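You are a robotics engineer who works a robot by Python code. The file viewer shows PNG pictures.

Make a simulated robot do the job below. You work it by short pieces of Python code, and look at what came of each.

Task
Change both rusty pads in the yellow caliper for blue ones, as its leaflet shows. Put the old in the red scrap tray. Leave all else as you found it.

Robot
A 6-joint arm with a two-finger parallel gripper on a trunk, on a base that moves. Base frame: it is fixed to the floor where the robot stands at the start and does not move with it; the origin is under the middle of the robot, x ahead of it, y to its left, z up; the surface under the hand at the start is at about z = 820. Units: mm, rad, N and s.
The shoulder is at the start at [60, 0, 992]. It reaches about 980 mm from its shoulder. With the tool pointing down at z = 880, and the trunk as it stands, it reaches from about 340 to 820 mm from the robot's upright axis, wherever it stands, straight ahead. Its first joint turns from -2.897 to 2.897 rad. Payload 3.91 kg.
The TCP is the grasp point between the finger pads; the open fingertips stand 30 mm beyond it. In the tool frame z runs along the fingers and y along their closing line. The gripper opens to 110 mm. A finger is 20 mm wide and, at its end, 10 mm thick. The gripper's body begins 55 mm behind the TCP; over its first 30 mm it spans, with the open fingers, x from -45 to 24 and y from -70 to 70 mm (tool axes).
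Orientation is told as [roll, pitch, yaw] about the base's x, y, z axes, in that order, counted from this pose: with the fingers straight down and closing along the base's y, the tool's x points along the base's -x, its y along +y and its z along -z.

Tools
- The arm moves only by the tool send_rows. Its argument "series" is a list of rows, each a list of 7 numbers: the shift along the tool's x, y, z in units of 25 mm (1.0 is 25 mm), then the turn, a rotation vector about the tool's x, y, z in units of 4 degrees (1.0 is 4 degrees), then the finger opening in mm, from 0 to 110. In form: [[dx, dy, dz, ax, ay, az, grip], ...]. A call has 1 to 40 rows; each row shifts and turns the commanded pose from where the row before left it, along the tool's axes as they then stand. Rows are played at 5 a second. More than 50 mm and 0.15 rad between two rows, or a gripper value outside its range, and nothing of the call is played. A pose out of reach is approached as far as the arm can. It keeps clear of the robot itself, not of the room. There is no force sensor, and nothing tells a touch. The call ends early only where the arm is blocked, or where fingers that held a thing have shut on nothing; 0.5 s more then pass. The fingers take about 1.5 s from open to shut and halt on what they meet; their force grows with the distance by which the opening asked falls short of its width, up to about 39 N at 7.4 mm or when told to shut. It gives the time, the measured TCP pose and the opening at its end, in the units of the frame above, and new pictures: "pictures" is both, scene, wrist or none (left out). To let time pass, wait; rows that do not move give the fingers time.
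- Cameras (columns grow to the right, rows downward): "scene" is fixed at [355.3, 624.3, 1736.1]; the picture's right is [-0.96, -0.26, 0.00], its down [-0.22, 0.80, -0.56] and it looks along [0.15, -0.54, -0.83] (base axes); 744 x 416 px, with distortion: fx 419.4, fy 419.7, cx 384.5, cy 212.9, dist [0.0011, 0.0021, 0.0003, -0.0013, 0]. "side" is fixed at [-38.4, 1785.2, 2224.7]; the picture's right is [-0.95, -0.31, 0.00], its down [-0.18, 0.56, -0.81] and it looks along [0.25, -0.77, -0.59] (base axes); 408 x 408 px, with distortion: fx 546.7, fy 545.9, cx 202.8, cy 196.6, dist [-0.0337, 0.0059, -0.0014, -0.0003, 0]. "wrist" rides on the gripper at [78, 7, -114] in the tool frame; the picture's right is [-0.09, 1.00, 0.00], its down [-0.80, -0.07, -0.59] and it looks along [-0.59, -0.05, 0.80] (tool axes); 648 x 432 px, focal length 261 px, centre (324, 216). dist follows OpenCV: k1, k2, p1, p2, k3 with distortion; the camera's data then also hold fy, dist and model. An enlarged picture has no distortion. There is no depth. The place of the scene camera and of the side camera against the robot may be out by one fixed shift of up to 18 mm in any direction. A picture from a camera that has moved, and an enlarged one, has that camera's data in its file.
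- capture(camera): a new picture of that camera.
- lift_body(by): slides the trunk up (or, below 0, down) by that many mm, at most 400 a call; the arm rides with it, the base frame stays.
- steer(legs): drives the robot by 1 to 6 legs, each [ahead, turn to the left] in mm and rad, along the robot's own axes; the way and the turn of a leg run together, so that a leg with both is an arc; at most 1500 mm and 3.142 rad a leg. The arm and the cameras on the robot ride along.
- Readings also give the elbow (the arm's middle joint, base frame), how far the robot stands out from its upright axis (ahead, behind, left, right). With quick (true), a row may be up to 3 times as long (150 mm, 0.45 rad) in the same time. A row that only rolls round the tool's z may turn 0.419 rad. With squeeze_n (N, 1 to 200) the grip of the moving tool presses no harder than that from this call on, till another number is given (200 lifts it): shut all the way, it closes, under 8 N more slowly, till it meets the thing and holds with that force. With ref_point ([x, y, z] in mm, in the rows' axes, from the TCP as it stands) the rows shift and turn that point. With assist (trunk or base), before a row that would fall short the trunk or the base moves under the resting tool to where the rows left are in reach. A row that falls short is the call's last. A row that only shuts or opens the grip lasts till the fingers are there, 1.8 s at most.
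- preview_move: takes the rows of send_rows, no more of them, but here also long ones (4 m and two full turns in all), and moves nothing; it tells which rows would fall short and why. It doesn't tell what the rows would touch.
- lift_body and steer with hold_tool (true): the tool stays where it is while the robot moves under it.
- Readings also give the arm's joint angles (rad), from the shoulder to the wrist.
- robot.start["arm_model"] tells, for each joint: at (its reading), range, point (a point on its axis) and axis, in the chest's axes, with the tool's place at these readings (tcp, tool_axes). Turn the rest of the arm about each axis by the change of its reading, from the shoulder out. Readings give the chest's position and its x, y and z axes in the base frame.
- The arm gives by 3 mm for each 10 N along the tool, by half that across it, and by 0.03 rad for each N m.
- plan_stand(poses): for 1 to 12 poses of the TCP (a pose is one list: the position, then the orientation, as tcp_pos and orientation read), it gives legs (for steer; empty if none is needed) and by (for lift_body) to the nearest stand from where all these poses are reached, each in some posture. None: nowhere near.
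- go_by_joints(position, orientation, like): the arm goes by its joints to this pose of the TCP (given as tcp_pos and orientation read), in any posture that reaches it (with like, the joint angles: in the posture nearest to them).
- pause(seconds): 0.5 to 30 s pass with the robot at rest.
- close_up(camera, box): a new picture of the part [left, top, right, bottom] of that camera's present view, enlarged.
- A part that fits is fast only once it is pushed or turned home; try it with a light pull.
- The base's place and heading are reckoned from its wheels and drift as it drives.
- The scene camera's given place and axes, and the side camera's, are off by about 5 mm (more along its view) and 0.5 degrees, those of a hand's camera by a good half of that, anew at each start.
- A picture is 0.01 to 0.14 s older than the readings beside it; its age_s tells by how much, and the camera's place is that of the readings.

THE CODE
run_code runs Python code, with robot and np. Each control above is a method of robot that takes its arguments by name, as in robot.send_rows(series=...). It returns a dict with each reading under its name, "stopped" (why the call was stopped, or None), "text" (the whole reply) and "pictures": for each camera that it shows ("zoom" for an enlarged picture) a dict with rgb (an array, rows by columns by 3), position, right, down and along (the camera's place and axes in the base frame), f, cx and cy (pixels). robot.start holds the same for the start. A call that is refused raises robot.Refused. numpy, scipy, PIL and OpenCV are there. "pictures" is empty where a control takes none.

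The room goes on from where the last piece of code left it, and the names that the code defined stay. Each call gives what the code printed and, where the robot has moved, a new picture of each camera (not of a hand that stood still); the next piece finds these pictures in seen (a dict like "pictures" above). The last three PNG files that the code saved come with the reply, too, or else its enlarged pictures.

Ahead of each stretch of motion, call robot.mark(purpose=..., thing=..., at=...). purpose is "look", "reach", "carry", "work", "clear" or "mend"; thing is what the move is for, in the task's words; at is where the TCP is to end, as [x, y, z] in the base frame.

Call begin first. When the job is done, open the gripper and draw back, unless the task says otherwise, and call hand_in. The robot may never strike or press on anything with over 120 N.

Request:
begin()

```text
The code runs in /workdir/runs/start0.
time: 0.0
tcp_pos: [268.6, -348.6, 1136.3]
orientation: [0.001, 0.0, 0.0]
width: 109.9
joint angles: [1.031, 0.0, 0.0, 1.806, 0.0, 1.335, -1.031]
elbow: [80.4, -32.5, 1392.5]
trunk travel left (down, up): [-417.0, 193.0]
robot x, y, heading: [0.5, 3.9, -0.001]
stands out: [322.0, 260.0, 263.0, 419.0]
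chest position: [-0.1, 0.6, 991.5]
chest axes: [[1.0, 0.0001, 0.0], [-0.0001, 1.0, 0.0], [0.0, 0.0, 1.0]]
at 0 s; pictures: scene, wrist, side
```

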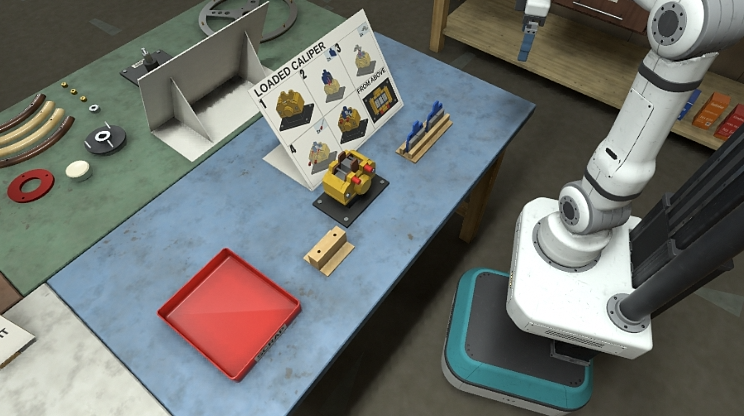

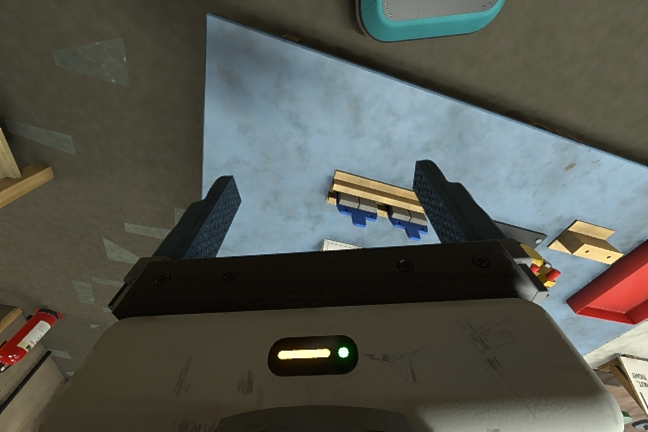

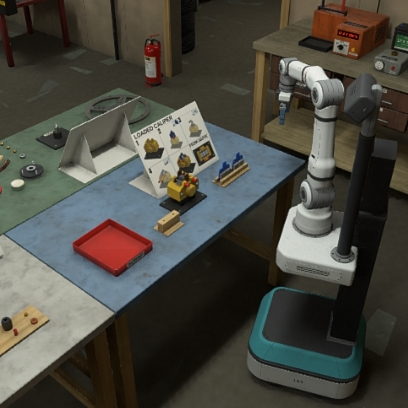

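```python
from PIL import Image
print(robot.start.keys())
print(robot.start['arm_model'])
def zoom(cam, box, name=None):
    r=robot.close_up(camera=cam, box=box)
    p=r['pictures']['zoom']
    if name: Image.fromarray(p['rgb']).save(name)
    return p
z1=zoom('scene',[245,0,415,195],'a.png')
z2=zoom('scene',[305,140,400,235],'b.png')
z3=zoom('scene',[385,90,465,170],'c.png')
print({k:(v if k!='rgb' else v.shape) for k,v in z1.items()})
```

```text
dict_keys(['stopped', 'text', 'time', 'tcp_pos', 'orientation', 'width', 'joint angles', 'elbow', 'trunk travel left (down, up)', 'robot x, y, heading', 'stands out', 'chest position', 'chest axes', 'pictures', 'arm_model'])
{'at': [1.03184, -0.0007, 0.0, 1.80642, 0.0, 1.33605, -1.03166], 'range': [[-2.86234, 2.86234], [-1.46608, 2.05949], [0.0, 0.0], [0.03491, 2.56563], [-2.86234, 2.86234], [-2.00713, 2.00713], [-3.00197, 3.00197]], 'point': [[60.0, 0.0, -159.8], [60.0, 0.0, 0.2], [59.9, 0.1, 120.2], [79.2, -32.2, 400.2], [142.8, -138.5, 409.4], [268.4, -348.5, 350.8], [268.4, -348.5, 280.8]], 'axis': [[0.0, 0.0, -1.0], [0.8582, 0.5133, 0.0], [0.0, 0.0, 0.0], [0.8582, 0.5133, 0.0], [0.4992, -0.8347, -0.2327], [0.8582, 0.5133, -0.0001], [-0.0001, 0.0, -1.0]], 'slides': [False, False, False, False, False, False, False], 'tcp': [268.4, -348.5, 145.8], 'tool_axes': [[-1.0, 0.0, 0.0001], [0.0, 1.0, 0.0], [-0.0001, 0.0, -1.0]]}
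{'position': array([ 355.3,  624.3, 1736.1]), 'right': array([-0.9644, -0.2643,  0.    ]), 'down': array([-0.2196,  0.8014, -0.5564]), 'along': array([ 0.1471, -0.5366, -0.8309]), 'f': 897.1, 'cx': 488.2, 'cy': 455.0, 'age_s': 0.022, 'rgb': (417, 744, 3)}
at 0 s; pictures: a.png, b.png, c.png
```

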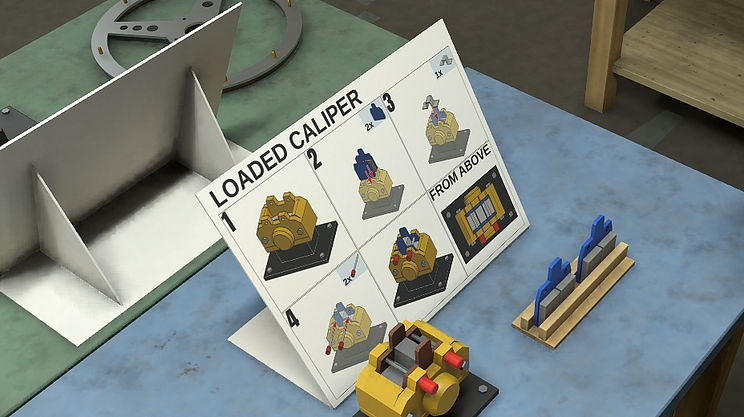

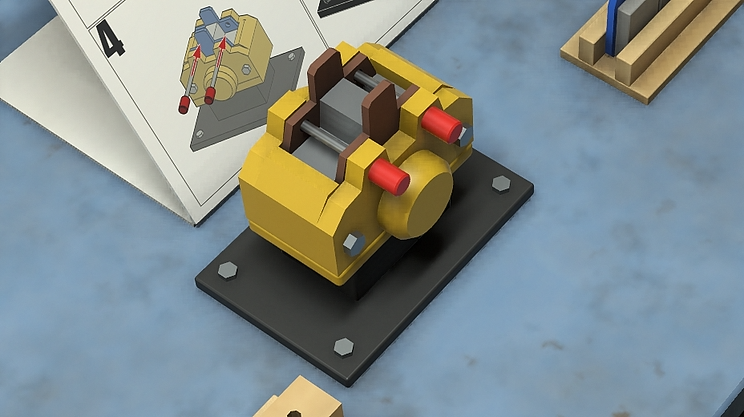

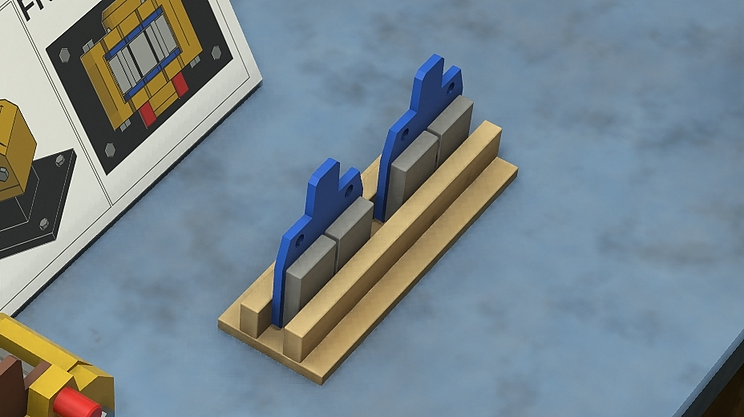

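```python
z4=zoom('scene',[310,15,400,85],'a.png')
z5=zoom('scene',[290,100,400,175],'b.png')
z6=zoom('scene',[300,45,400,115],'c.png')
print(z4['f'],z5['f'])
```

```text
2498.4 2332.9
at 0 s; pictures: a.png, b.png, c.png
```

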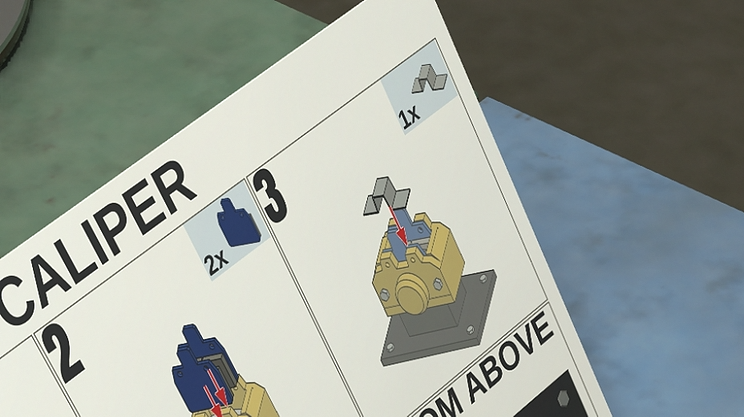

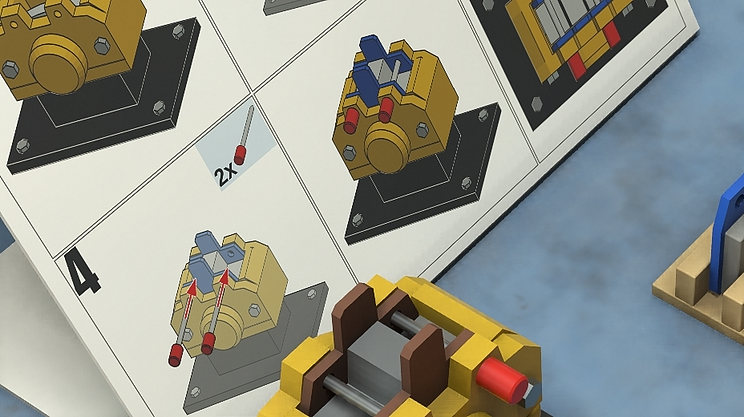

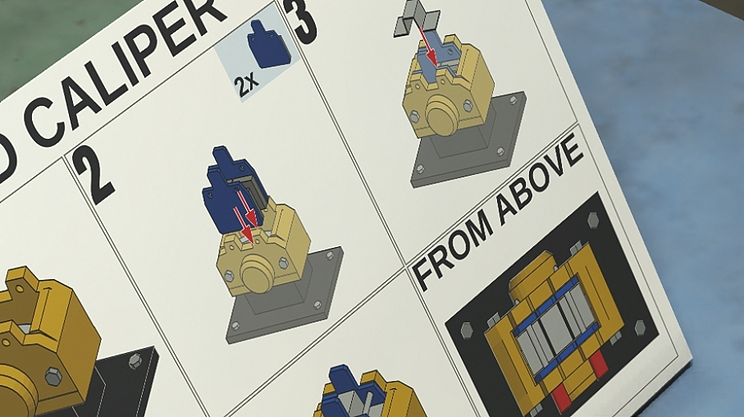

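```python
z7=zoom('scene',[295,215,365,285],'a.png')
z8=zoom('side',[150,160,220,230],'b.png')
z9=zoom('side',[195,135,265,205],'c.png')
```

```text
at 0 s; pictures: a.png, b.png, c.png
```

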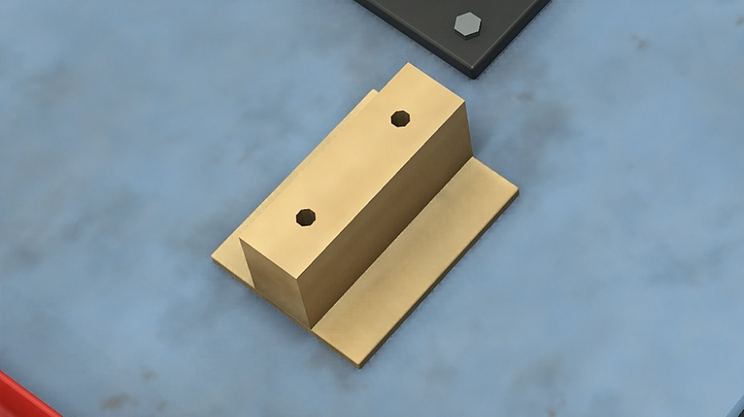

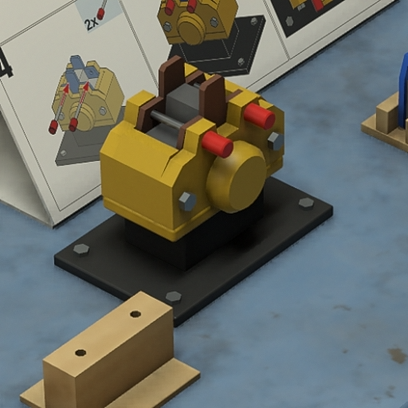

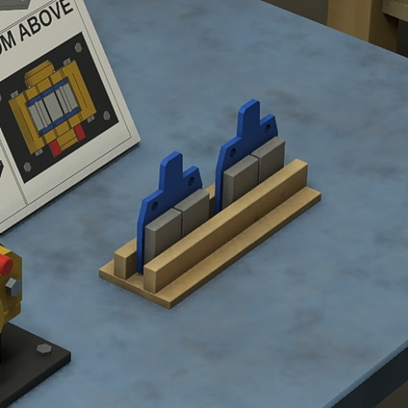

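```python
w1=zoom('wrist',[315,160,435,250],'a.png')
w2=zoom('wrist',[490,200,630,300],'b.png')
z10=zoom('scene',[145,235,315,390],'c.png')
```

```text
at 0 s; pictures: a.png, b.png, c.png
```

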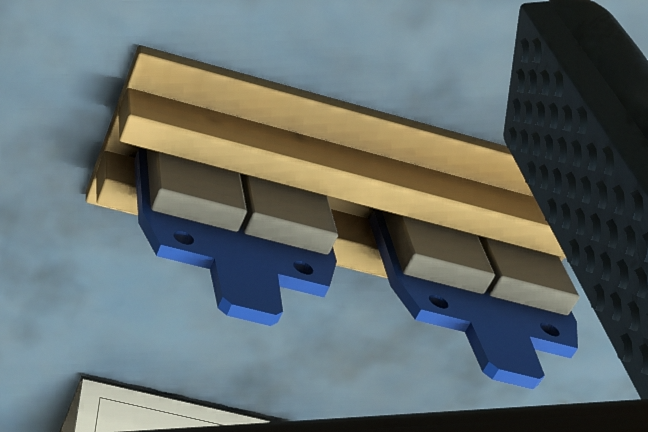

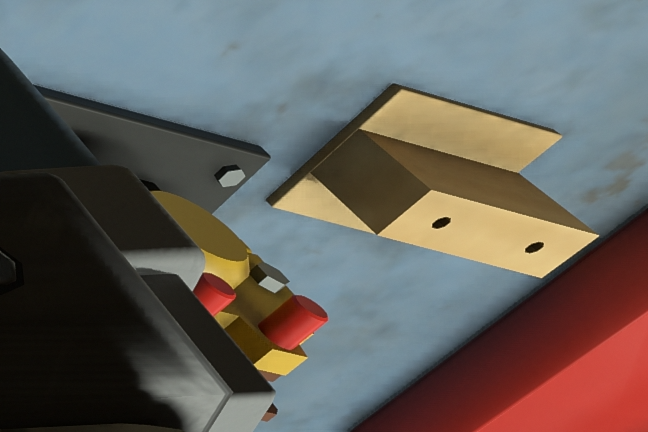

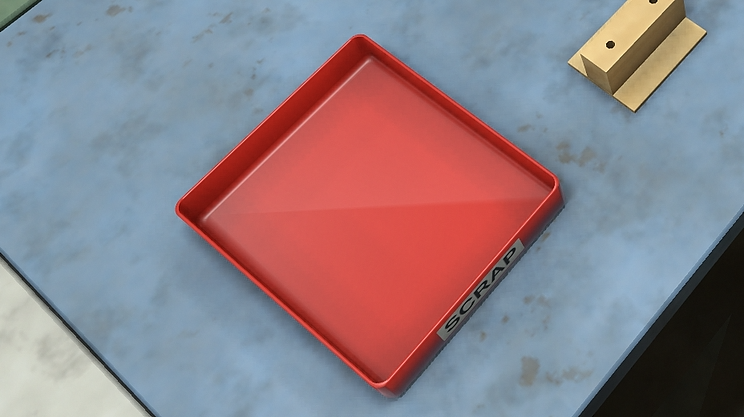

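```python
np.set_printoptions(precision=2,suppress=True,linewidth=160)
def ray(p,uv):
    d=np.array(p['along'])+np.array(p['right'])*(uv[0]-p['cx'])/p['f']+np.array(p['down'])*(uv[1]-p['cy'])/p.get('fy',p['f'])
    return np.array(p['position'],float), d/np.linalg.norm(d)
def tri(*obs):
    A=np.zeros((3,3));b=np.zeros(3);R=[]
    for p,uv in obs:
        o,d=ray(p,uv);M=np.eye(3)-np.outer(d,d);A+=M;b+=M@o;R.append((o,M))
    X=np.linalg.solve(A,b)
    return X,[round(float(np.linalg.norm(M@(X-o))),1) for o,M in R]
def onz(p,uv,z):
    o,d=ray(p,uv);return o+d*(z-o[2])/d[2]
def proj(p,X):
    v=np.array(X)-p['position'];zz=v@p['along']
    return np.array([p['cx']+p['f']*(v@p['right'])/zz,p['cy']+p['f']*(v@p['down'])/zz]).T
for n,o in dict(h1=[(z7,(400,119)),(w2,(441,222)),(z8,(135,314))],h2=[(z7,(306,217)),(w2,(534,248)),(z8,(80,353))],
  pinL=[(z2,(399,184)),(w2,(312,309)),(z8,(226,147))],pinR=[(z2,(453,132)),(w2,(220,287)),(z8,(268,120))],
  bolt=[(z2,(344,347)),(w2,(231,178)),(z8,(174,296))],
  bbase=[(z7,(519,189)),(w2,(401,88)),(z8,(200,373))],
  tab1=[(z3,(323,170)),(w1,(515,379)),(z9,(170,156))],tab2=[(z3,(430,66)),(w1,(250,315)),(z9,(249,103))],
  rackc=[(z3,(518,168)),(w1,(140,51)),(z9,(321,194))]).items():
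    print(n,tri(*o),'sc+wr',tri(*o[:2]),'sc+side',tri(o[0],o[2]), 'side+wr',tri(o[1],o[2]))
print({k:v for k,v in w1.items() if k!='rgb'})
```

```text
h1 (array([611.04, 158.  , 867.84]), [3.7, 1.7, 5.0]) sc+wr (array([607.81, 156.73, 868.15]), [0.4, 0.4]) sc+side (array([611.45, 158.34, 869.  ]), [4.3, 4.3]) side+wr (array([613.48, 159.61, 867.36]), [3.0, 3.0])
h2 (array([631.96, 210.41, 868.07]), [3.7, 1.2, 4.6]) sc+wr (array([628.91, 209.08, 868.54]), [0.7, 0.7]) sc+side (array([632.65, 209.85, 867.89]), [4.1, 4.1]) side+wr (array([634.35, 212.11, 867.74]), [2.5, 2.5])
pinL (array([583.54,  40.2 , 937.44]), [3.8, 2.4, 5.3]) sc+wr (array([579.93,  38.77, 937.82]), [0.3, 0.3]) sc+side (array([584.1 ,  40.74, 939.04]), [4.5, 4.5]) side+wr (array([586.18,  42.13, 936.55]), [3.3, 3.3])
pinR (array([566.06,  -2.71, 937.23]), [4.6, 1.8, 5.7]) sc+wr (array([562.  ,  -4.44, 938.25]), [0.2, 0.2]) sc+side (array([566.63,  -2.64, 938.1 ]), [5.1, 5.1]) side+wr (array([569.33,  -0.53, 935.95]), [2.9, 2.9])
bolt (array([609.29,  85.56, 831.43]), [4.1, 1.2, 5.1]) sc+wr (array([605.9 ,  84.34, 832.08]), [0.8, 0.8]) sc+side (array([609.26,  86.69, 833.27]), [4.6, 4.6]) side+wr (array([612.09,  86.94, 830.73]), [2.8, 2.8])
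bbase (array([565.52, 152.65, 822.58]), [4.1, 1.6, 5.4]) sc+wr (array([562.2 , 151.33, 823.05]), [0.8, 0.8]) sc+side (array([565.59, 153.97, 824.84]), [4.7, 4.7]) side+wr (array([568.12, 154.15, 821.93]), [3.1, 3.1])
tab1 (array([ 502.22, -212.91,  916.34]), [5.9, 1.8, 7.1]) sc+wr (array([ 496.95, -213.98,  918.56]), [0.6, 0.6]) sc+side (array([ 499.88, -199.61,  927.7 ]), [6.2, 6.2]) side+wr (array([ 506.95, -212.03,  913.5 ]), [3.4, 3.4])
tab2 (array([ 464.22, -306.56,  916.69]), [6.4, 1.6, 7.6]) sc+wr (array([ 458.66, -306.85,  919.5 ]), [1.0, 1.0]) sc+side (array([ 460.32, -281.41,  935.86]), [6.2, 6.2]) side+wr (array([ 469.59, -306.99,  912.97]), [3.5, 3.5])
rackc (array([ 408.34, -337.48,  824.8 ]), [6.5, 2.1, 8.1]) sc+wr (array([ 403.02, -337.49,  829.05]), [0.8, 0.8]) sc+side (array([ 406.82, -319.39,  839.53]), [6.8, 6.8]) side+wr (array([ 413.1 , -338.12,  819.92]), [4.2, 4.2])
{'position': array([ 191.1, -341.3, 1251. ]), 'right': array([ 0.09,  1.  , -0.  ]), 'down': array([ 0.8 , -0.07,  0.59]), 'along': array([ 0.59, -0.05, -0.8 ]), 'f': 1252.1, 'cx': 79.2, 'cy': 268.8, 'age_s': 0.045}
at 0 s; pictures: none, as the robot has not moved
```

```python
import cv2
from PIL import ImageDraw
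def crop(p,box,s,name,pts=None,grid=20,lines=None):
    l,t,r,b=box
    im=Image.fromarray(p['rgb']).crop(box).resize((int((r-l)*s),int((b-t)*s)),Image.BICUBIC)
    d=ImageDraw.Draw(im)
    T=lambda u,v:((u+.5-l)*s,(v+.5-t)*s)
    if grid:
        for u in range((l//grid+1)*grid,r,grid):
            x,_=T(u,0);d.line([(x,0),(x,8)],fill=(255,255,255));d.text((x-8,9),str(u),fill=(255,255,255))
            for v in range((t//grid+1)*grid,b,grid):
                x,y=T(u,v);d.point([(x,y),(x+1,y),(x,y+1),(x+1,y+1)],fill=(0,255,255))
        for v in range((t//grid+1)*grid,b,grid):
            _,y=T(0,v);d.line([(0,y),(8,y)],fill=(255,255,255));d.text((10,y-5),str(v),fill=(255,255,255))
    for X in (pts if pts is not None else []):
        x,y=T(*proj(p,X));d.ellipse([x-2,y-2,x+2,y+2],outline=(0,255,0))
    for L in (lines or []):
        d.line([T(*proj(p,X)) for X in L],fill=(0,255,0))
    im.save(name)
zc=zoom('scene',[320,150,385,215]); sc=zoom('side',[152,160,216,224])
print(zc['f'],sc['f'])
crop(zc,(200,10,560,300),3.4,'a.png')
crop(sc,(80,50,300,250),5,'b.png')
zl=zoom('scene',[350,70,410,130])
crop(zl,(250,60,500,350),3.6,'c.png',grid=0)
```

```text
2692.6 3477.9
at 0 s; pictures: a.png, b.png, c.png
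```

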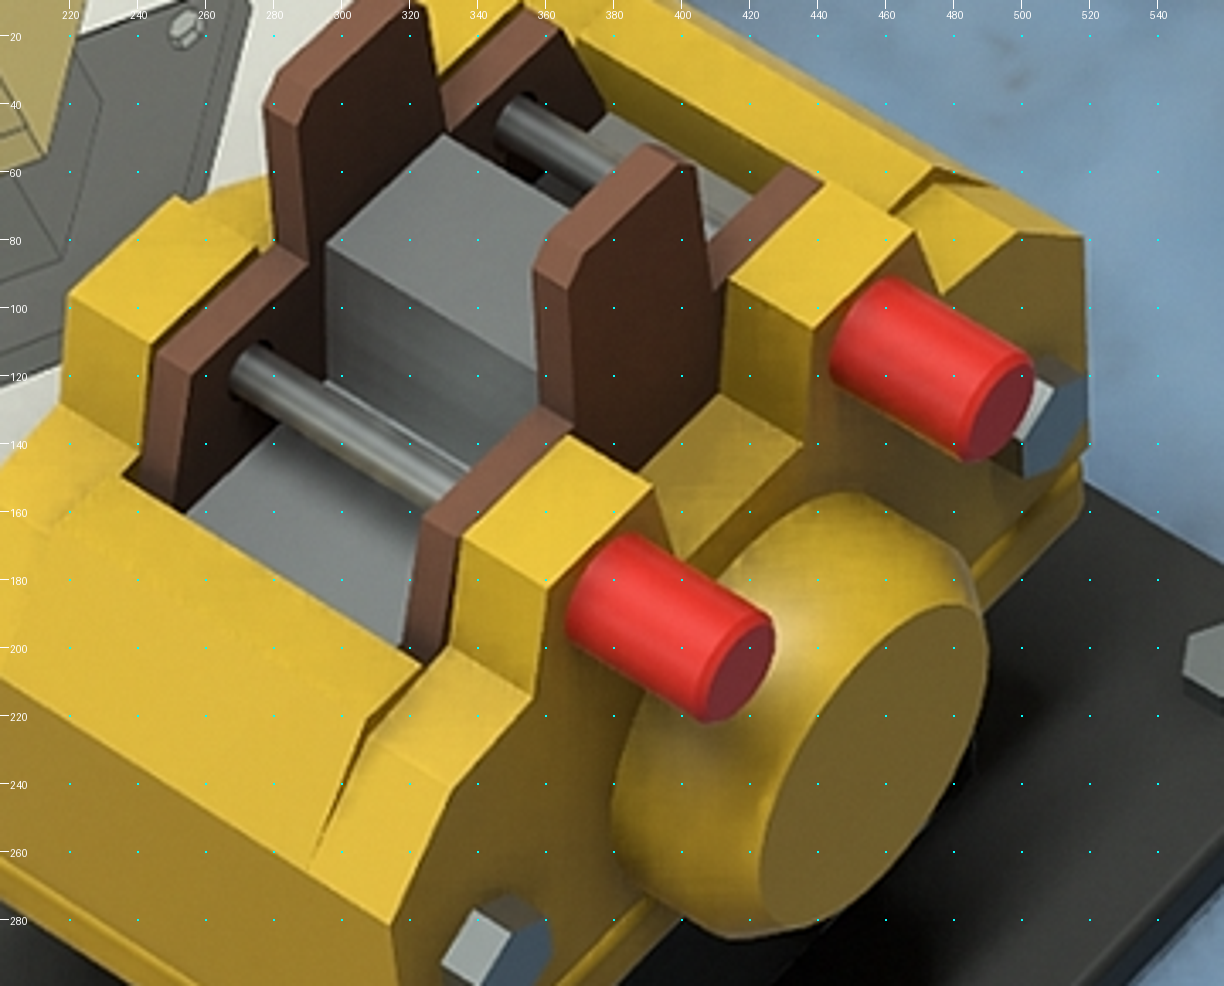

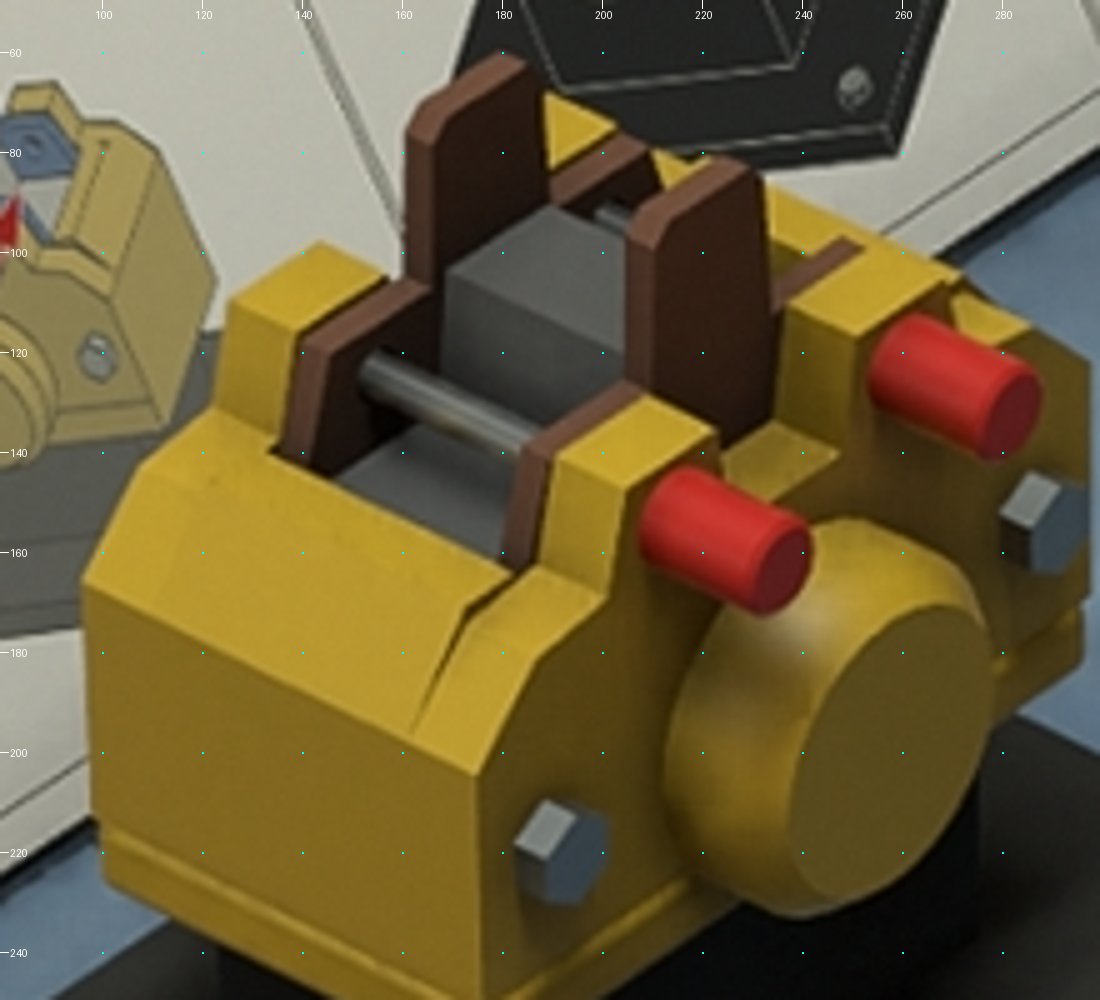

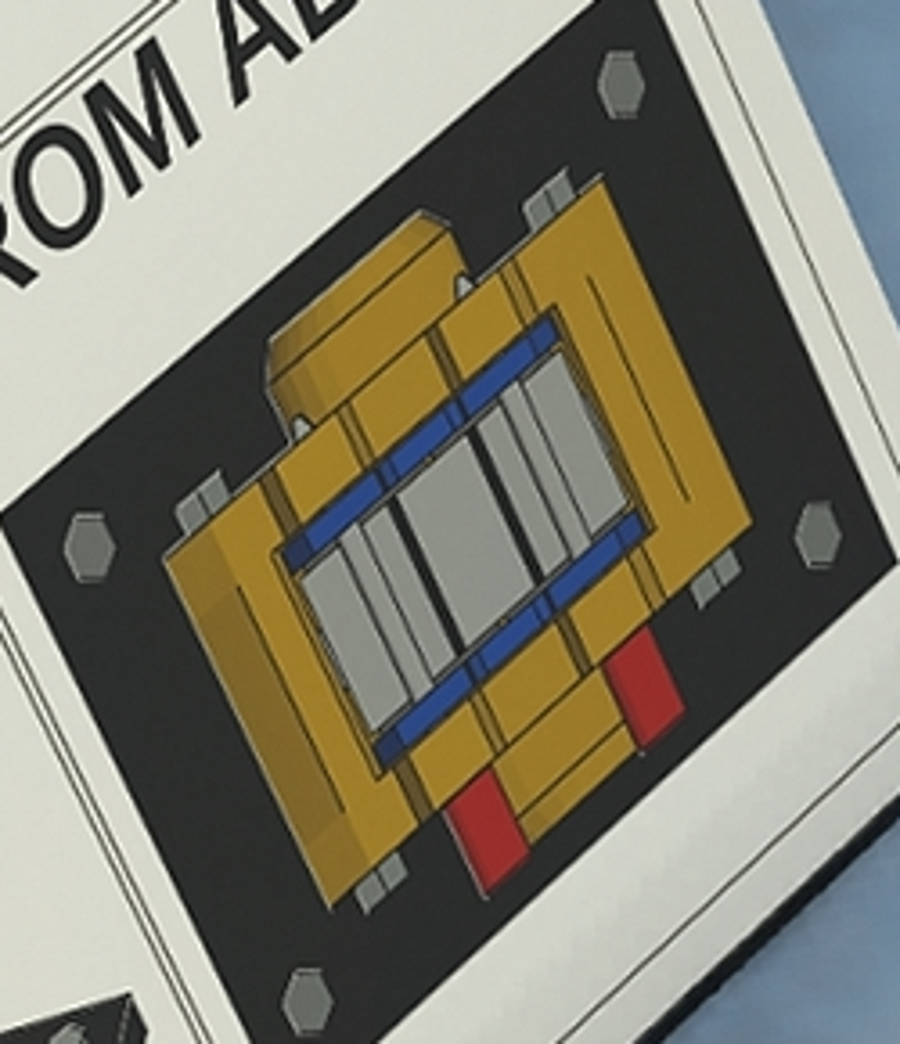

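```python
def C(box,s): return lambda x,y:(box[0]+x/s-.5,box[1]+y/s-.5)
c1=C((200,10),3.4); c2=C((80,50),5)
# shift side camera to agree with scene+wrist
ref=np.array([579.93,38.77,937.82]); o,d=ray(z8,(226,147)); sh=(ref-o)-d*((ref-o)@d); print(sh)
def shf(p,s): q=dict(p); q['position']=np.array(p['position'])+s; return q
scs=shf(sc,sh)
th=np.radians(-22.3); A=np.array([np.cos(th),np.sin(th),0]); V=np.array([-np.sin(th),np.cos(th),0]); Z=np.array([0,0,1.])
O=np.array([571,17.2,0])
def loc(X): X=np.array(X)-O; return np.array([X@A,X@V,X[2]])
P={'NL fl':((463,537),(556,456)),'NL fr':((569,435),(647,395)),'NL nr':((653,485),(716,430)),'NL nl':((547,589),(626,492)),
'NR fl':((728,278),(787,302)),'NR nr':((914,231),(944,279)),'NR nl':((812,329),(857,336)),
'FL fl':((68,297),(229,300)),'FL fr':((176,196),(321,241)),'FL nr':((259,245),(388,275)),'FL nl':((151,344),(297,333)),
'spr fl':((327,243),(446,273)),'spr fr':((443,133),(550,206)),
'pinL':((741,667),(783,573)),'pinR':((1001,411),(1014,416)),
'tabN nl low':((568,289),(655,247)),'tabN fl low':((532,268),(626,233)),'tabN nl':((582,252),(666,218)),'tabN nr':((682,158),(748,166)),
'tabF nl low':((298,124),(434,143)),'tabF fl low':((263,104),(406,130)),
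'slot nl':((423,664),(513,572)),'slot fl':((122,474),(266,453)),'body nl':((390,924),(476,776)),
'padF sh nl':((191,375),(330,355)),'padN sh fl':((424,516),(533,443))}
for k,(p,q) in P.items():
    X,e=tri((zc,c1(*p)),(scs,c2(*q))); print(k,loc(X),e,loc(onz(zc,c1(*p),946)))
for n,uv in dict(b1=(228,270),b2=(344,347),b3=(501,183)).items(): print(n,loc(onz(z2,uv,832)))
print('block');
for uv in [(408,62),(465,101),(297,278),(239,238),(400,119),(306,217)]: print(loc(onz(z7,uv,868.3)))
print('tray')
for uv in [(360,34),(560,181),(382,390),(175,209)]: print(loc(onz(z10,uv,855)),onz(z10,uv,855))
print('leaflet')
for uv in [(334,408),(529,226),(228,339)]: print(loc(onz(z1,uv,820)))
S0=robot.start['pictures']
for p,q in [((196,194),(131,134)),((442,19),(195,99))]: print(loc(tri((z1,p),(shf(S0['side'],sh),q))[0]))
print('table edge',loc(onz(S0['scene'],(536,104),820)),loc(onz(S0['scene'],(288,413),820)))
print('tabs',loc([496.95,-213.98,918.56]),loc([458.66,-306.85,919.5]), 'robot',loc([0,0,0]))
```

```text
[-8.69 -2.55 -0.78]
NL fl [ 31.53  30.26 943.34] [0.1, 0.1] [ 29.91  31.71 946.  ]
NL fr [ 31.68  12.1  943.44] [0.2, 0.2] [ 30.    13.46 946.  ]
NL nr [ 20.14  11.46 942.67] [0.3, 0.3] [ 18.02  13.25 946.  ]
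NL nl [ 19.82  29.76 942.61] [0.1, 0.1] [ 17.84  31.64 946.  ]
NR fl [ 32.48 -16.56 943.05] [0.3, 0.3] [ 30.51 -14.91 946.  ]
NR nr [ 20.82 -35.11 942.29] [0.6, 0.6] [ 18.28 -33.09 946.  ]
NR nl [ 20.25 -16.6  942.97] [0.3, 0.3] [ 18.29 -14.9  946.  ]
FL fl [ 89.46  30.72 942.87] [0.1, 0.1] [ 87.51  32.55 946.  ]
FL fr [ 90.41  11.63 942.06] [0.0, 0.0] [ 87.79  13.93 946.  ]
FL nr [ 78.66  11.08 941.42] [0.2, 0.2] [ 75.55  13.67 946.  ]
FL nl [ 78.04  29.78 942.11] [0.0, 0.0] [ 75.56  31.99 946.  ]
spr fl [ 72.23   6.67 942.27] [0.2, 0.2] [ 69.66   8.76 946.  ]
spr fr [ 72.3  -13.8  942.51] [0.2, 0.2] [ 69.96 -11.71 946.  ]
pinL [  1.49  19.54 932.62] [0.3, 0.3] [ -5.95  27.   946.  ]
pinR [  0.84 -25.81 934.03] [0.4, 0.4] [ -5.91 -18.56 946.  ]
tabN nl low [ 32.79   8.77 964.53] [0.2, 0.2] [ 43.74  -2.67 946.  ]
tabN fl low [ 37.76   8.93 964.67] [0.2, 0.2] [ 48.94  -2.56 946.  ]
tabN nl [ 33.67   5.33 966.93] [0.4, 0.4] [ 46.   -7.8 946. ]
tabN nr [ 34.73 -12.47 965.61] [0.7, 0.7] [ 46.   -25.45 946.  ]
tabF nl low [ 72.72   7.94 963.3 ] [0.1, 0.1] [ 83.94  -2.65 946.  ]
tabF fl low [ 77.71   8.05 963.3 ] [0.0, 0.0] [ 89.09  -2.49 946.  ]
slot nl [ 31.31  39.13 929.75] [0.2, 0.2] [ 21.83  47.89 946.  ]
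slot fl [ 76.95  37.9  927.73] [0.2, 0.2] [ 65.66  47.99 946.  ]
body nl [ 18.73  60.96 914.8 ] [0.0, 0.0] [  1.64  76.85 946.  ]
padF sh nl [ 71.9   30.05 941.44] [0.0, 0.0] [ 69.03  32.64 946.  ]
padN sh fl [ 36.41  30.25 943.3 ] [0.5, 0.5] [ 35.25  32.08 946.  ]
b1 [ 97.15  76.1  832.  ]
b2 [  5.92  75.51 832.  ]
b3 [  7.68 -76.61 832.  ]
block
[ -4.02 120.78 868.3 ]
[-34.68 120.72 868.3 ]
[-35.3  221.48 868.3 ]
[ -5.39 222.44 868.3 ]
[-19.43 143.2  868.3 ]
[-19.84 199.53 868.3 ]
tray
[170.06 323.49 855.  ] [851.09 251.97 855.  ]
[-67.12 314.59 855.  ] [628.27 333.73 855.  ]
[-76.7  513.26 855.  ] [694.79 521.18 855.  ]
[163.12 522.23 855.  ] [920.09 438.47 855.  ]
leaflet
[144.15  56.85 820.  ]
[ 146.14 -366.5   820.  ]
[336.57  58.97 820.  ]
[ 284.65   63.7  1093.44]
[ 265.94 -326.95 1114.94]
table edge [-182.74 -630.29  820.  ] [-195.86  491.21  820.  ]
tabs [  19.21 -241.99  918.56] [  19.02 -342.44  919.5 ] robot [-521.77 -232.58    0.  ]
at 0 s; pictures: none, as the robot has not moved
```

```python
from scipy.spatial.transform import Rotation as Rot, Slerp
from scipy.optimize import least_squares
AM=robot.start['arm_model']; q0=np.array(AM['at']); RG=np.array(AM['range'])
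def fk(q,ch=np.array([0,0.6,991.5]),full=False):
    R=np.eye(3);t=np.zeros(3);pts=[]
    for i in range(7):
        ax=np.array(AM['axis'][i]);p=np.array(AM['point'][i]); pts.append(R@p+t+ch)
        Ri=Rot.from_rotvec(ax*(q[i]-q0[i])).as_matrix()
        t=R@(p-Ri@p)+t;R=R@Ri
    out=(R@np.array(AM['tcp'])+t+ch, R@np.array(AM['tool_axes']).T)
    return out+(pts,) if full else out
def ik(p,R,q,ch=np.array([0,0.6,991.5])):
    idx=[0,1,3,4,5,6]
    def f(x):
        qq=np.zeros(7);qq[idx]=x;pp,RR=fk(qq,ch)
        return np.r_[(pp-p),300*Rot.from_matrix(RR@R.T).as_rotvec()]
    s=least_squares(f,np.array(q)[idx],method='lm');qq=np.zeros(7);qq[idx]=s.x
    return qq,np.linalg.norm(s.fun)
R0=np.diag([-1.,1,-1])
def Rori(o): return Rot.from_euler('xyz',o).as_matrix()@R0
def ori(R): return Rot.from_matrix(R@R0).as_euler('xyz')
def Rt(tilt,roll=0,yaw=0): # tilt forward (deg) about V, roll about tool z first, extra yaw about world z
    return (Rot.from_euler('z',th+np.radians(yaw))*Rot.from_euler('y',-np.radians(tilt))*Rot.from_euler('z',np.radians(roll))).as_matrix()@R0
def W(a,v,z): return O+a*A+v*V+z*Z
def sim(ways,q,n=12,ch=np.array([0,0.6,991.5]),pr=True):
    p,R=fk(q,ch);tot=np.zeros(7)
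    for p1,R1 in ways:
        sl=Slerp([0,1],Rot.from_matrix([R,R1]));Q=[q];E=0
        for s in np.linspace(0,1,n+1)[1:]:
            q,e=ik(p+(p1-p)*s,sl(s).as_matrix(),q,ch);Q.append(q);E=max(E,e)
        Q=np.array(Q);mg=np.minimum(Q-RG[:,0],RG[:,1]-Q).min(0);mg[2]=9
        if pr: print('  q',q,'margin %.2f j%d'%(mg.min(),mg.argmin()+1),'min|q6| %.2f'%abs(Q[:,5]).min(),'err %.1f'%E,'travel %.1f'%abs(np.diff(Q,axis=0)).sum())
        p,R=p1,R1
    return q
for t,roll,yaw in [(45,0,0),(45,0,-30),(35,0,-45),(30,0,-60),(55,0,0),(90,180,0),(60,180,0)]:
    print(t,roll,yaw)
    Ra=Rt(t,roll);Rb=Rt(t-90,roll,yaw)
    g=lambda X,R:(X-22*R[:,2],R)
    sim([g(W(3,23,937),Ra),g(W(-85,23,937),Ra),g(W(-20,200,970),Rb),g(W(-20,200,912),Rb)],q0)
for n,xy in dict(top=(950,604),bot=(795,925),l=(760,860),r=(988,660)).items():
    o,d=ray(zc,c1(*xy));
    for a in (0,3): print(n,loc(o+d*(a-(o-O)@A)/(d@A)))
f1=zoom('scene',[500,5,560,70],'a.png'); f2=zoom('side',[255,75,315,135],'b.png')
crop(S0['wrist'],(100,130,560,330),2.5,'c.png')
```

```text
45 0 0
  q [-0.26  0.25  0.    2.25 -1.63  0.44  2.13] margin 0.23 j4 min|q6| 0.29 err 0.0 travel 8.7
  q [-0.42  0.12  0.    2.44 -1.6   0.54  2.24] margin 0.13 j4 min|q6| 0.44 err 0.0 travel 0.7
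  q [-0.2   1.03  0.    0.74  0.45  2.02  0.66] margin -0.02 j6 min|q6| 0.47 err 0.0 travel 8.3
  q [-0.2   1.07  0.    0.82  0.43  1.92  0.6 ] margin -0.02 j6 min|q6| 1.92 err 0.0 travel 0.3
45 0 -30
  q [-0.26  0.25  0.    2.25 -1.63  0.44  2.13] margin 0.23 j4 min|q6| 0.29 err 0.0 travel 8.7
  q [-0.42  0.12  0.    2.44 -1.6   0.54  2.24] margin 0.13 j4 min|q6| 0.44 err 0.0 travel 0.7
  q [-0.12  0.81  0.    1.16  0.66  1.63  0.92] margin 0.13 j4 min|q6| 0.47 err 0.0 travel 7.3
  q [-0.12  0.87  0.    1.21  0.65  1.54  0.85] margin 0.38 j6 min|q6| 1.54 err 0.0 travel 0.3
35 0 -45
  q [-0.21  0.25  0.    2.16 -1.01  0.39  1.49] margin 0.31 j4 min|q6| 0.37 err 0.0 travel 7.0
  q [-0.36  0.1   0.    2.35 -1.11  0.45  1.72] margin 0.21 j4 min|q6| 0.39 err 0.0 travel 0.9
  q [-0.06  0.76  0.    1.34  0.89  1.51  0.95] margin 0.21 j4 min|q6| 0.45 err 0.0 travel 6.2
  q [-0.06  0.83  0.    1.38  0.89  1.45  0.87] margin 0.49 j6 min|q6| 1.45 err 0.0 travel 0.3
30 0 -60
  q [-0.19  0.25  0.    2.1  -0.72  0.43  1.18] margin 0.35 j4 min|q6| 0.43 err 0.0 travel 6.2
  q [-0.33  0.11  0.    2.31 -0.84  0.45  1.43] margin 0.26 j4 min|q6| 0.43 err 0.0 travel 0.9
  q [-0.02  0.67  0.    1.56  1.09  1.34  0.94] margin 0.26 j4 min|q6| 0.45 err 0.0 travel 5.3
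  q [-0.02  0.76  0.    1.58  1.11  1.29  0.84] margin 0.67 j6 min|q6| 1.29 err 0.0 travel 0.3
55 0 0
  q [-0.3   0.28  0.    2.33 -2.02  0.62  2.55] margin 0.14 j4 min|q6| 0.21 err 0.0 travel 10.2
  q [-0.48  0.16  0.    2.51 -1.9   0.72  2.59] margin 0.06 j4 min|q6| 0.62 err 0.0 travel 0.8
  q [-0.23  0.91  0.    0.9   0.35  1.83  0.62] margin 0.06 j4 min|q6| 0.50 err 0.0 travel 8.5
  q [-0.23  0.95  0.    0.98  0.34  1.72  0.58] margin 0.17 j6 min|q6| 1.72 err 0.0 travel 0.3
90 180 0
  q [-0.37  0.6   0.    2.43 -2.37  1.49 -0.08] margin 0.06 j4 min|q6| 0.87 err 0.0 travel 8.0
  q [-0.59  0.57  0.    2.59 -2.16  1.58  0.02] margin -0.02 j4 min|q6| 1.49 err 0.0 travel 0.8
  q [-0.35  0.58  0.    1.39  0.    1.17 -2.4 ] margin -0.02 j4 min|q6| 0.58 err 0.0 travel 8.2
  q [-0.35  0.63  0.    1.46  0.    1.04 -2.4 ] margin 0.60 j7 min|q6| 1.04 err 0.0 travel 0.3
60 180 0
  q [-0.32  0.3   0.    2.36 -2.14  0.73 -0.46] margin 0.15 j4 min|q6| 0.71 err 0.0 travel 6.1
  q [-0.51  0.2   0.    2.54 -1.99  0.83 -0.43] margin 0.03 j4 min|q6| 0.73 err 0.0 travel 0.8
  q [-0.24  0.85  0.    0.98  0.3   1.74 -2.53] margin 0.03 j4 min|q6| 0.51 err 0.0 travel 8.5
  q [-0.24  0.9   0.    1.06  0.3   1.62 -2.56] margin 0.27 j6 min|q6| 1.62 err 0.0 travel 0.3
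top [ -0.   -15.12 910.38]
top [  3.   -18.57 904.62]
bot [ -0.    15.   880.74]
bot [  3.    11.76 874.77]
l [  0.    20.05 898.65]
l [  3.    16.84 892.8 ]
r [ -0.   -21.37 893.65]
r [  3.   -24.87 887.78]
at 0 s; pictures: a.png, b.png, c.png
```

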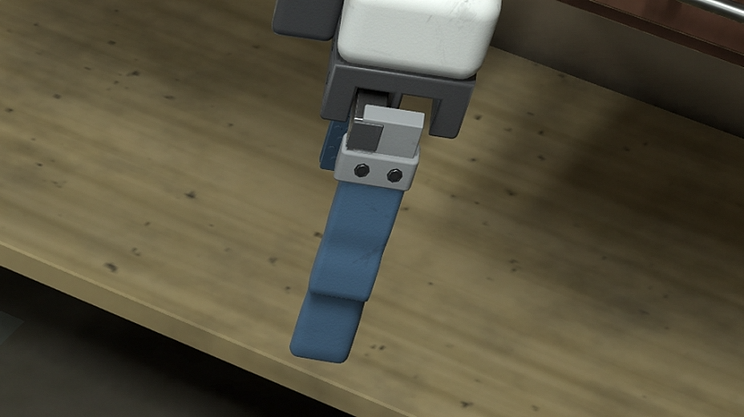

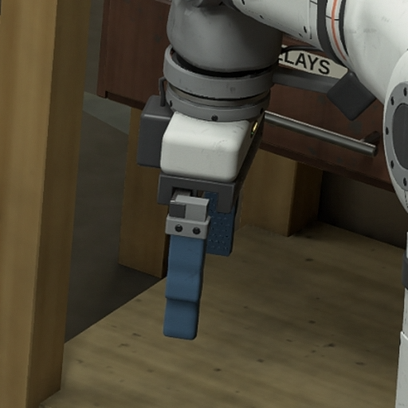

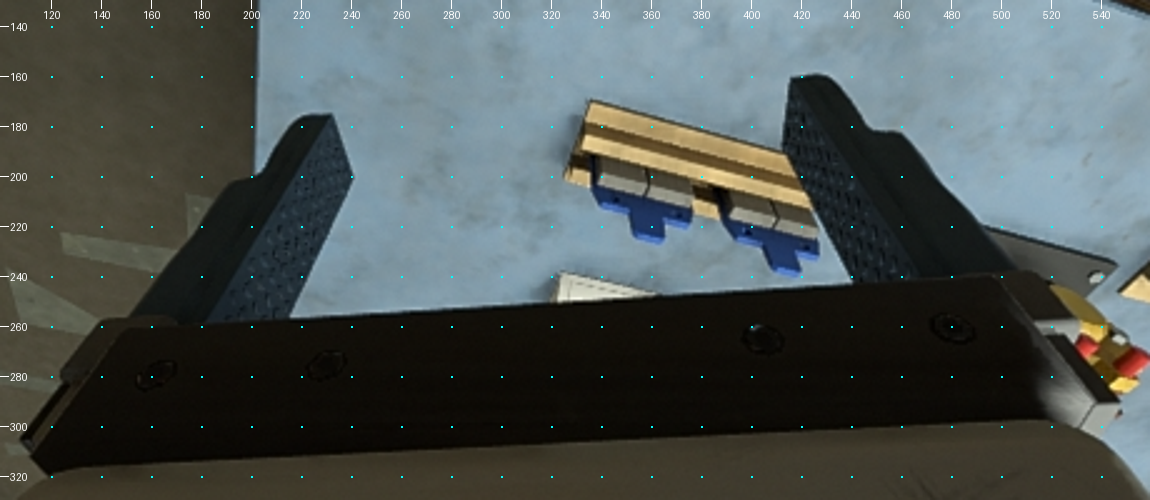

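```python
from scipy.ndimage import gaussian_filter1d
st=dict(p=np.array(robot.start['tcp_pos'],float),R=Rori([0,0,0]),g=110.,last=robot.start)
LOG=[]
def G(X,R,s=22): return np.array(X)-s*R[:,2]
def plan(ways,blend=1.0):
    """ways: (p,R,grip,mm per row). returns poses, one per row, with rounded corners"""
    p,R,g=st['p'],st['R'],st['g'];T=[0];Ps=[p];Rs=[R];Gs=[g]
    for p1,R1,g1,v in ways:
        R1=R if R1 is None else R1; g1=g if g1 is None else g1
        n=max(np.linalg.norm(p1-p)/v,Rot.from_matrix(R1@R.T).magnitude()/0.125,1e-3)
        T.append(T[-1]+n);Ps.append(p1);Rs.append(R1);Gs.append(g1);p,R,g=p1,R1,g1
    T=np.array(T);Ps=np.array(Ps);sl=Slerp(T,Rot.from_matrix(Rs))
    N=int(np.ceil(T[-1]+2*blend-1e-6));out=[]
    for t in np.linspace(-blend,T[-1]+blend,N+1)[1:]:
        ts=np.clip(t+np.linspace(-blend,blend,21),0,T[-1])
        out.append((np.array([np.interp(ts,T,Ps[:,k]).mean() for k in range(3)]),sl(ts).mean().as_matrix(),float(np.interp(ts,T,Gs).mean())))
    return out
def torows(poses):
    p,R=st['p'],st['R'];rows=[]
    for p1,R1,g in poses:
        rows.append([*(R.T@(p1-p)/25),*(np.degrees(Rot.from_matrix(R.T@R1).as_rotvec())/4),float(np.clip(g,0,110))]);p,R=p1,R1
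    return [[float(x) for x in r] for r in rows]
def report(r):
    pm=np.array(r['tcp_pos']);Rm=Rori(r['orientation']);B=np.array([A,V,Z])
    print('t',r['time'],'stopped',r['stopped'],'w',r['width'],'G loc',loc(pm+22*Rm[:,2]),'meas-cmd',B@(pm-st['p']),'deg',B@np.degrees(Rot.from_matrix(Rm@st['R'].T).as_rotvec()),'q',np.array(r['joint angles']),'chest',r['chest position'])
def play(poses,**kw):
    r=robot.send_rows(series=torows(poses),**kw)
    st['p'],st['R'],st['g']=poses[-1];st['last']=r;LOG.append((st['p'],st['R'],r));report(r)
    if r['stopped']: print(r['text']); raise RuntimeError('stopped')
    return r
def go(ways,blend=1.0,**kw): return play(plan(ways,blend),**kw)
def grip(g,**kw): return play([(st['p'],st['R'],g)],**kw)
def prev(ways,blend=1.0):
    rows=torows(plan(ways,blend));print(len(rows),robot.preview_move(series=rows)['text'])
def mark(pu,t,p): robot.mark(purpose=pu,thing=t,at=[float(x) for x in p])
Rp=Rt(45)
for v0,v1,yaw in [(-23,200,-20),(23,143,-10)]:
    Rb=Rt(-45,0,yaw);print(v0)
    sim([(G(W(3,v0,937),Rp),Rp),(G(W(-82,v0,937),Rp),Rp),(G(W(-20,v1,975),Rb),Rb),(G(W(-20,v1,912),Rb),Rb)],q0)
pre=G(W(-32,-23.3,945),Rp)
prev([(pre,Rp,32,35)])
# finger profile
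Sw=S0['wrist'];c3=C((100,130),2.5)
def tool_onx(p,uv,x,r):
    o,d=ray(p,uv);Rm=Rori(r['orientation']);o=Rm.T@(o-r['tcp_pos']);d=Rm.T@d;return o+d*(x-o[0])/d[0]
for xy in [(791,78),(828,75),(870,129),(900,132),(943,184),(987,225),(331,115),(300,117),(258,177),(232,181)]: print(tool_onx(Sw,c3(*xy),10,robot.start))
for xy in [(783,150),(353,178)]: print(tool_onx(Sw,c3(*xy),-10,robot.start))
```

```text
-23
  q [-0.15  0.2   0.    2.33 -1.79  0.38  2.21] margin 0.20 j4 min|q6| 0.22 err 0.0 travel 8.9
  q [-0.3   0.06  0.    2.52 -1.74  0.48  2.29] margin 0.05 j4 min|q6| 0.38 err 0.0 travel 0.7
  q [-0.15  0.88  0.    1.02  0.59  1.77  0.84] margin 0.05 j4 min|q6| 0.41 err 0.0 travel 8.0
  q [-0.15  0.94  0.    1.08  0.58  1.67  0.78] margin 0.24 j6 min|q6| 1.67 err 0.0 travel 0.3
23
  q [-0.26  0.25  0.    2.25 -1.63  0.44  2.13] margin 0.23 j4 min|q6| 0.29 err 0.0 travel 8.7
  q [-0.41  0.12  0.    2.43 -1.6   0.53  2.24] margin 0.13 j4 min|q6| 0.44 err 0.0 travel 0.7
  q [-0.1   0.85  0.    1.07  0.47  1.85  0.65] margin 0.13 j4 min|q6| 0.46 err 0.0 travel 7.7
  q [-0.1   0.91  0.    1.13  0.46  1.75  0.59] margin 0.15 j6 min|q6| 1.75 err 0.0 travel 0.3
16 every row is in reach
[10.   53.81 23.78]
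[10.   62.11 23.82]
[10.   62.13 -1.38]
[10.   67.09 -3.35]
[ 10.    66.94 -21.46]
[ 10.    68.29 -33.21]
[ 10.   -53.47  23.46]
[ 10.   -61.08  23.7 ]
[ 10.   -61.27  -2.34]
[ 10.   -66.44  -3.16]
[-10.    54.64  25.21]
[-10.   -54.72  26.92]
at 0 s; pictures: scene, wrist, side
```

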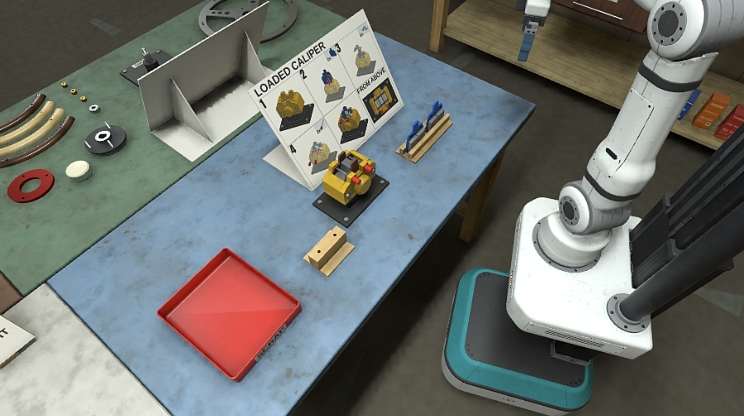

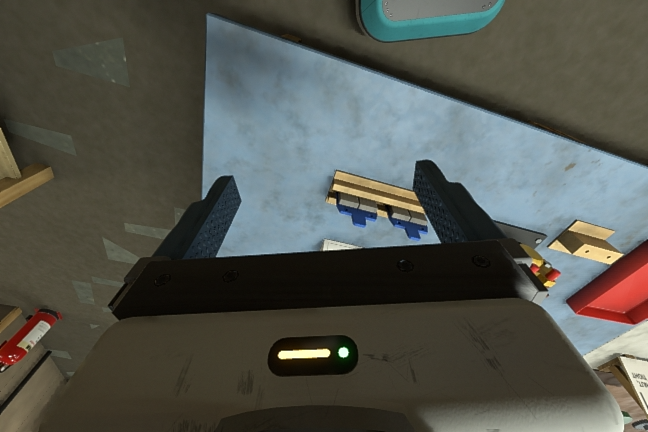

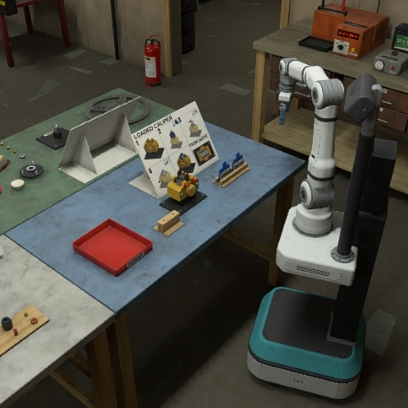

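```python
def wz(X,half=40,cam='wrist',name=None):
    """enlarged picture around world point X, half = half height in px of the plain view"""
    p=robot.capture(camera=cam)['pictures'][cam];u,v=proj(p,X);H,Wd=p['rgb'].shape[:2];hw=half*Wd/H
    u=min(max(u,hw),Wd-hw);v=min(max(v,half),H-half)
    z=zoom(cam,[int(u-hw),int(v-half),int(u+hw),int(v+half)],name);z['cmd']=(st['p'].copy(),st['R'].copy());z['meas']=(np.array(st['last']['tcp_pos']),Rori(st['last']['orientation']));z['cam']=cam
    return z
mark('reach','right pad pin',G(W(3,-23.3,937),Rp))
Rm_=Rt(26,0,5)
go([(G(W(-72,-190,1020),Rm_),Rm_,60,35)])
m1=wz(W(30,0,900),70,name='a.png'); m1r=wz(W(19,-290,870),90,name='b.png'); m1b=wz(W(-20,170,860),36)
go([(pre,Rp,32,30)])
m2=wz(W(20,0,905),100,name='c.png')
```

```text
t 2.7 stopped None w 60.8 G loc [ -71.53 -188.08 1020.1 ] meas-cmd [0.52 1.94 0.13] deg [-0.07  0.15 -0.03] q [ 0.35 -0.18  0.    2.32  0.03  0.56 -0.07] chest [-0.0, 0.6, 991.5]
t 4.9 stopped None w 32.9 G loc [-32.97 -21.94 945.52] meas-cmd [-0.94  1.36  0.54] deg [-0.08  0.08  0.1 ] q [-0.21  0.12  0.    2.4  -1.72  0.41  2.18] chest [0.1, 0.7, 991.5]
at 5 s; pictures: scene, wrist, side, a.png, b.png, c.png
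```

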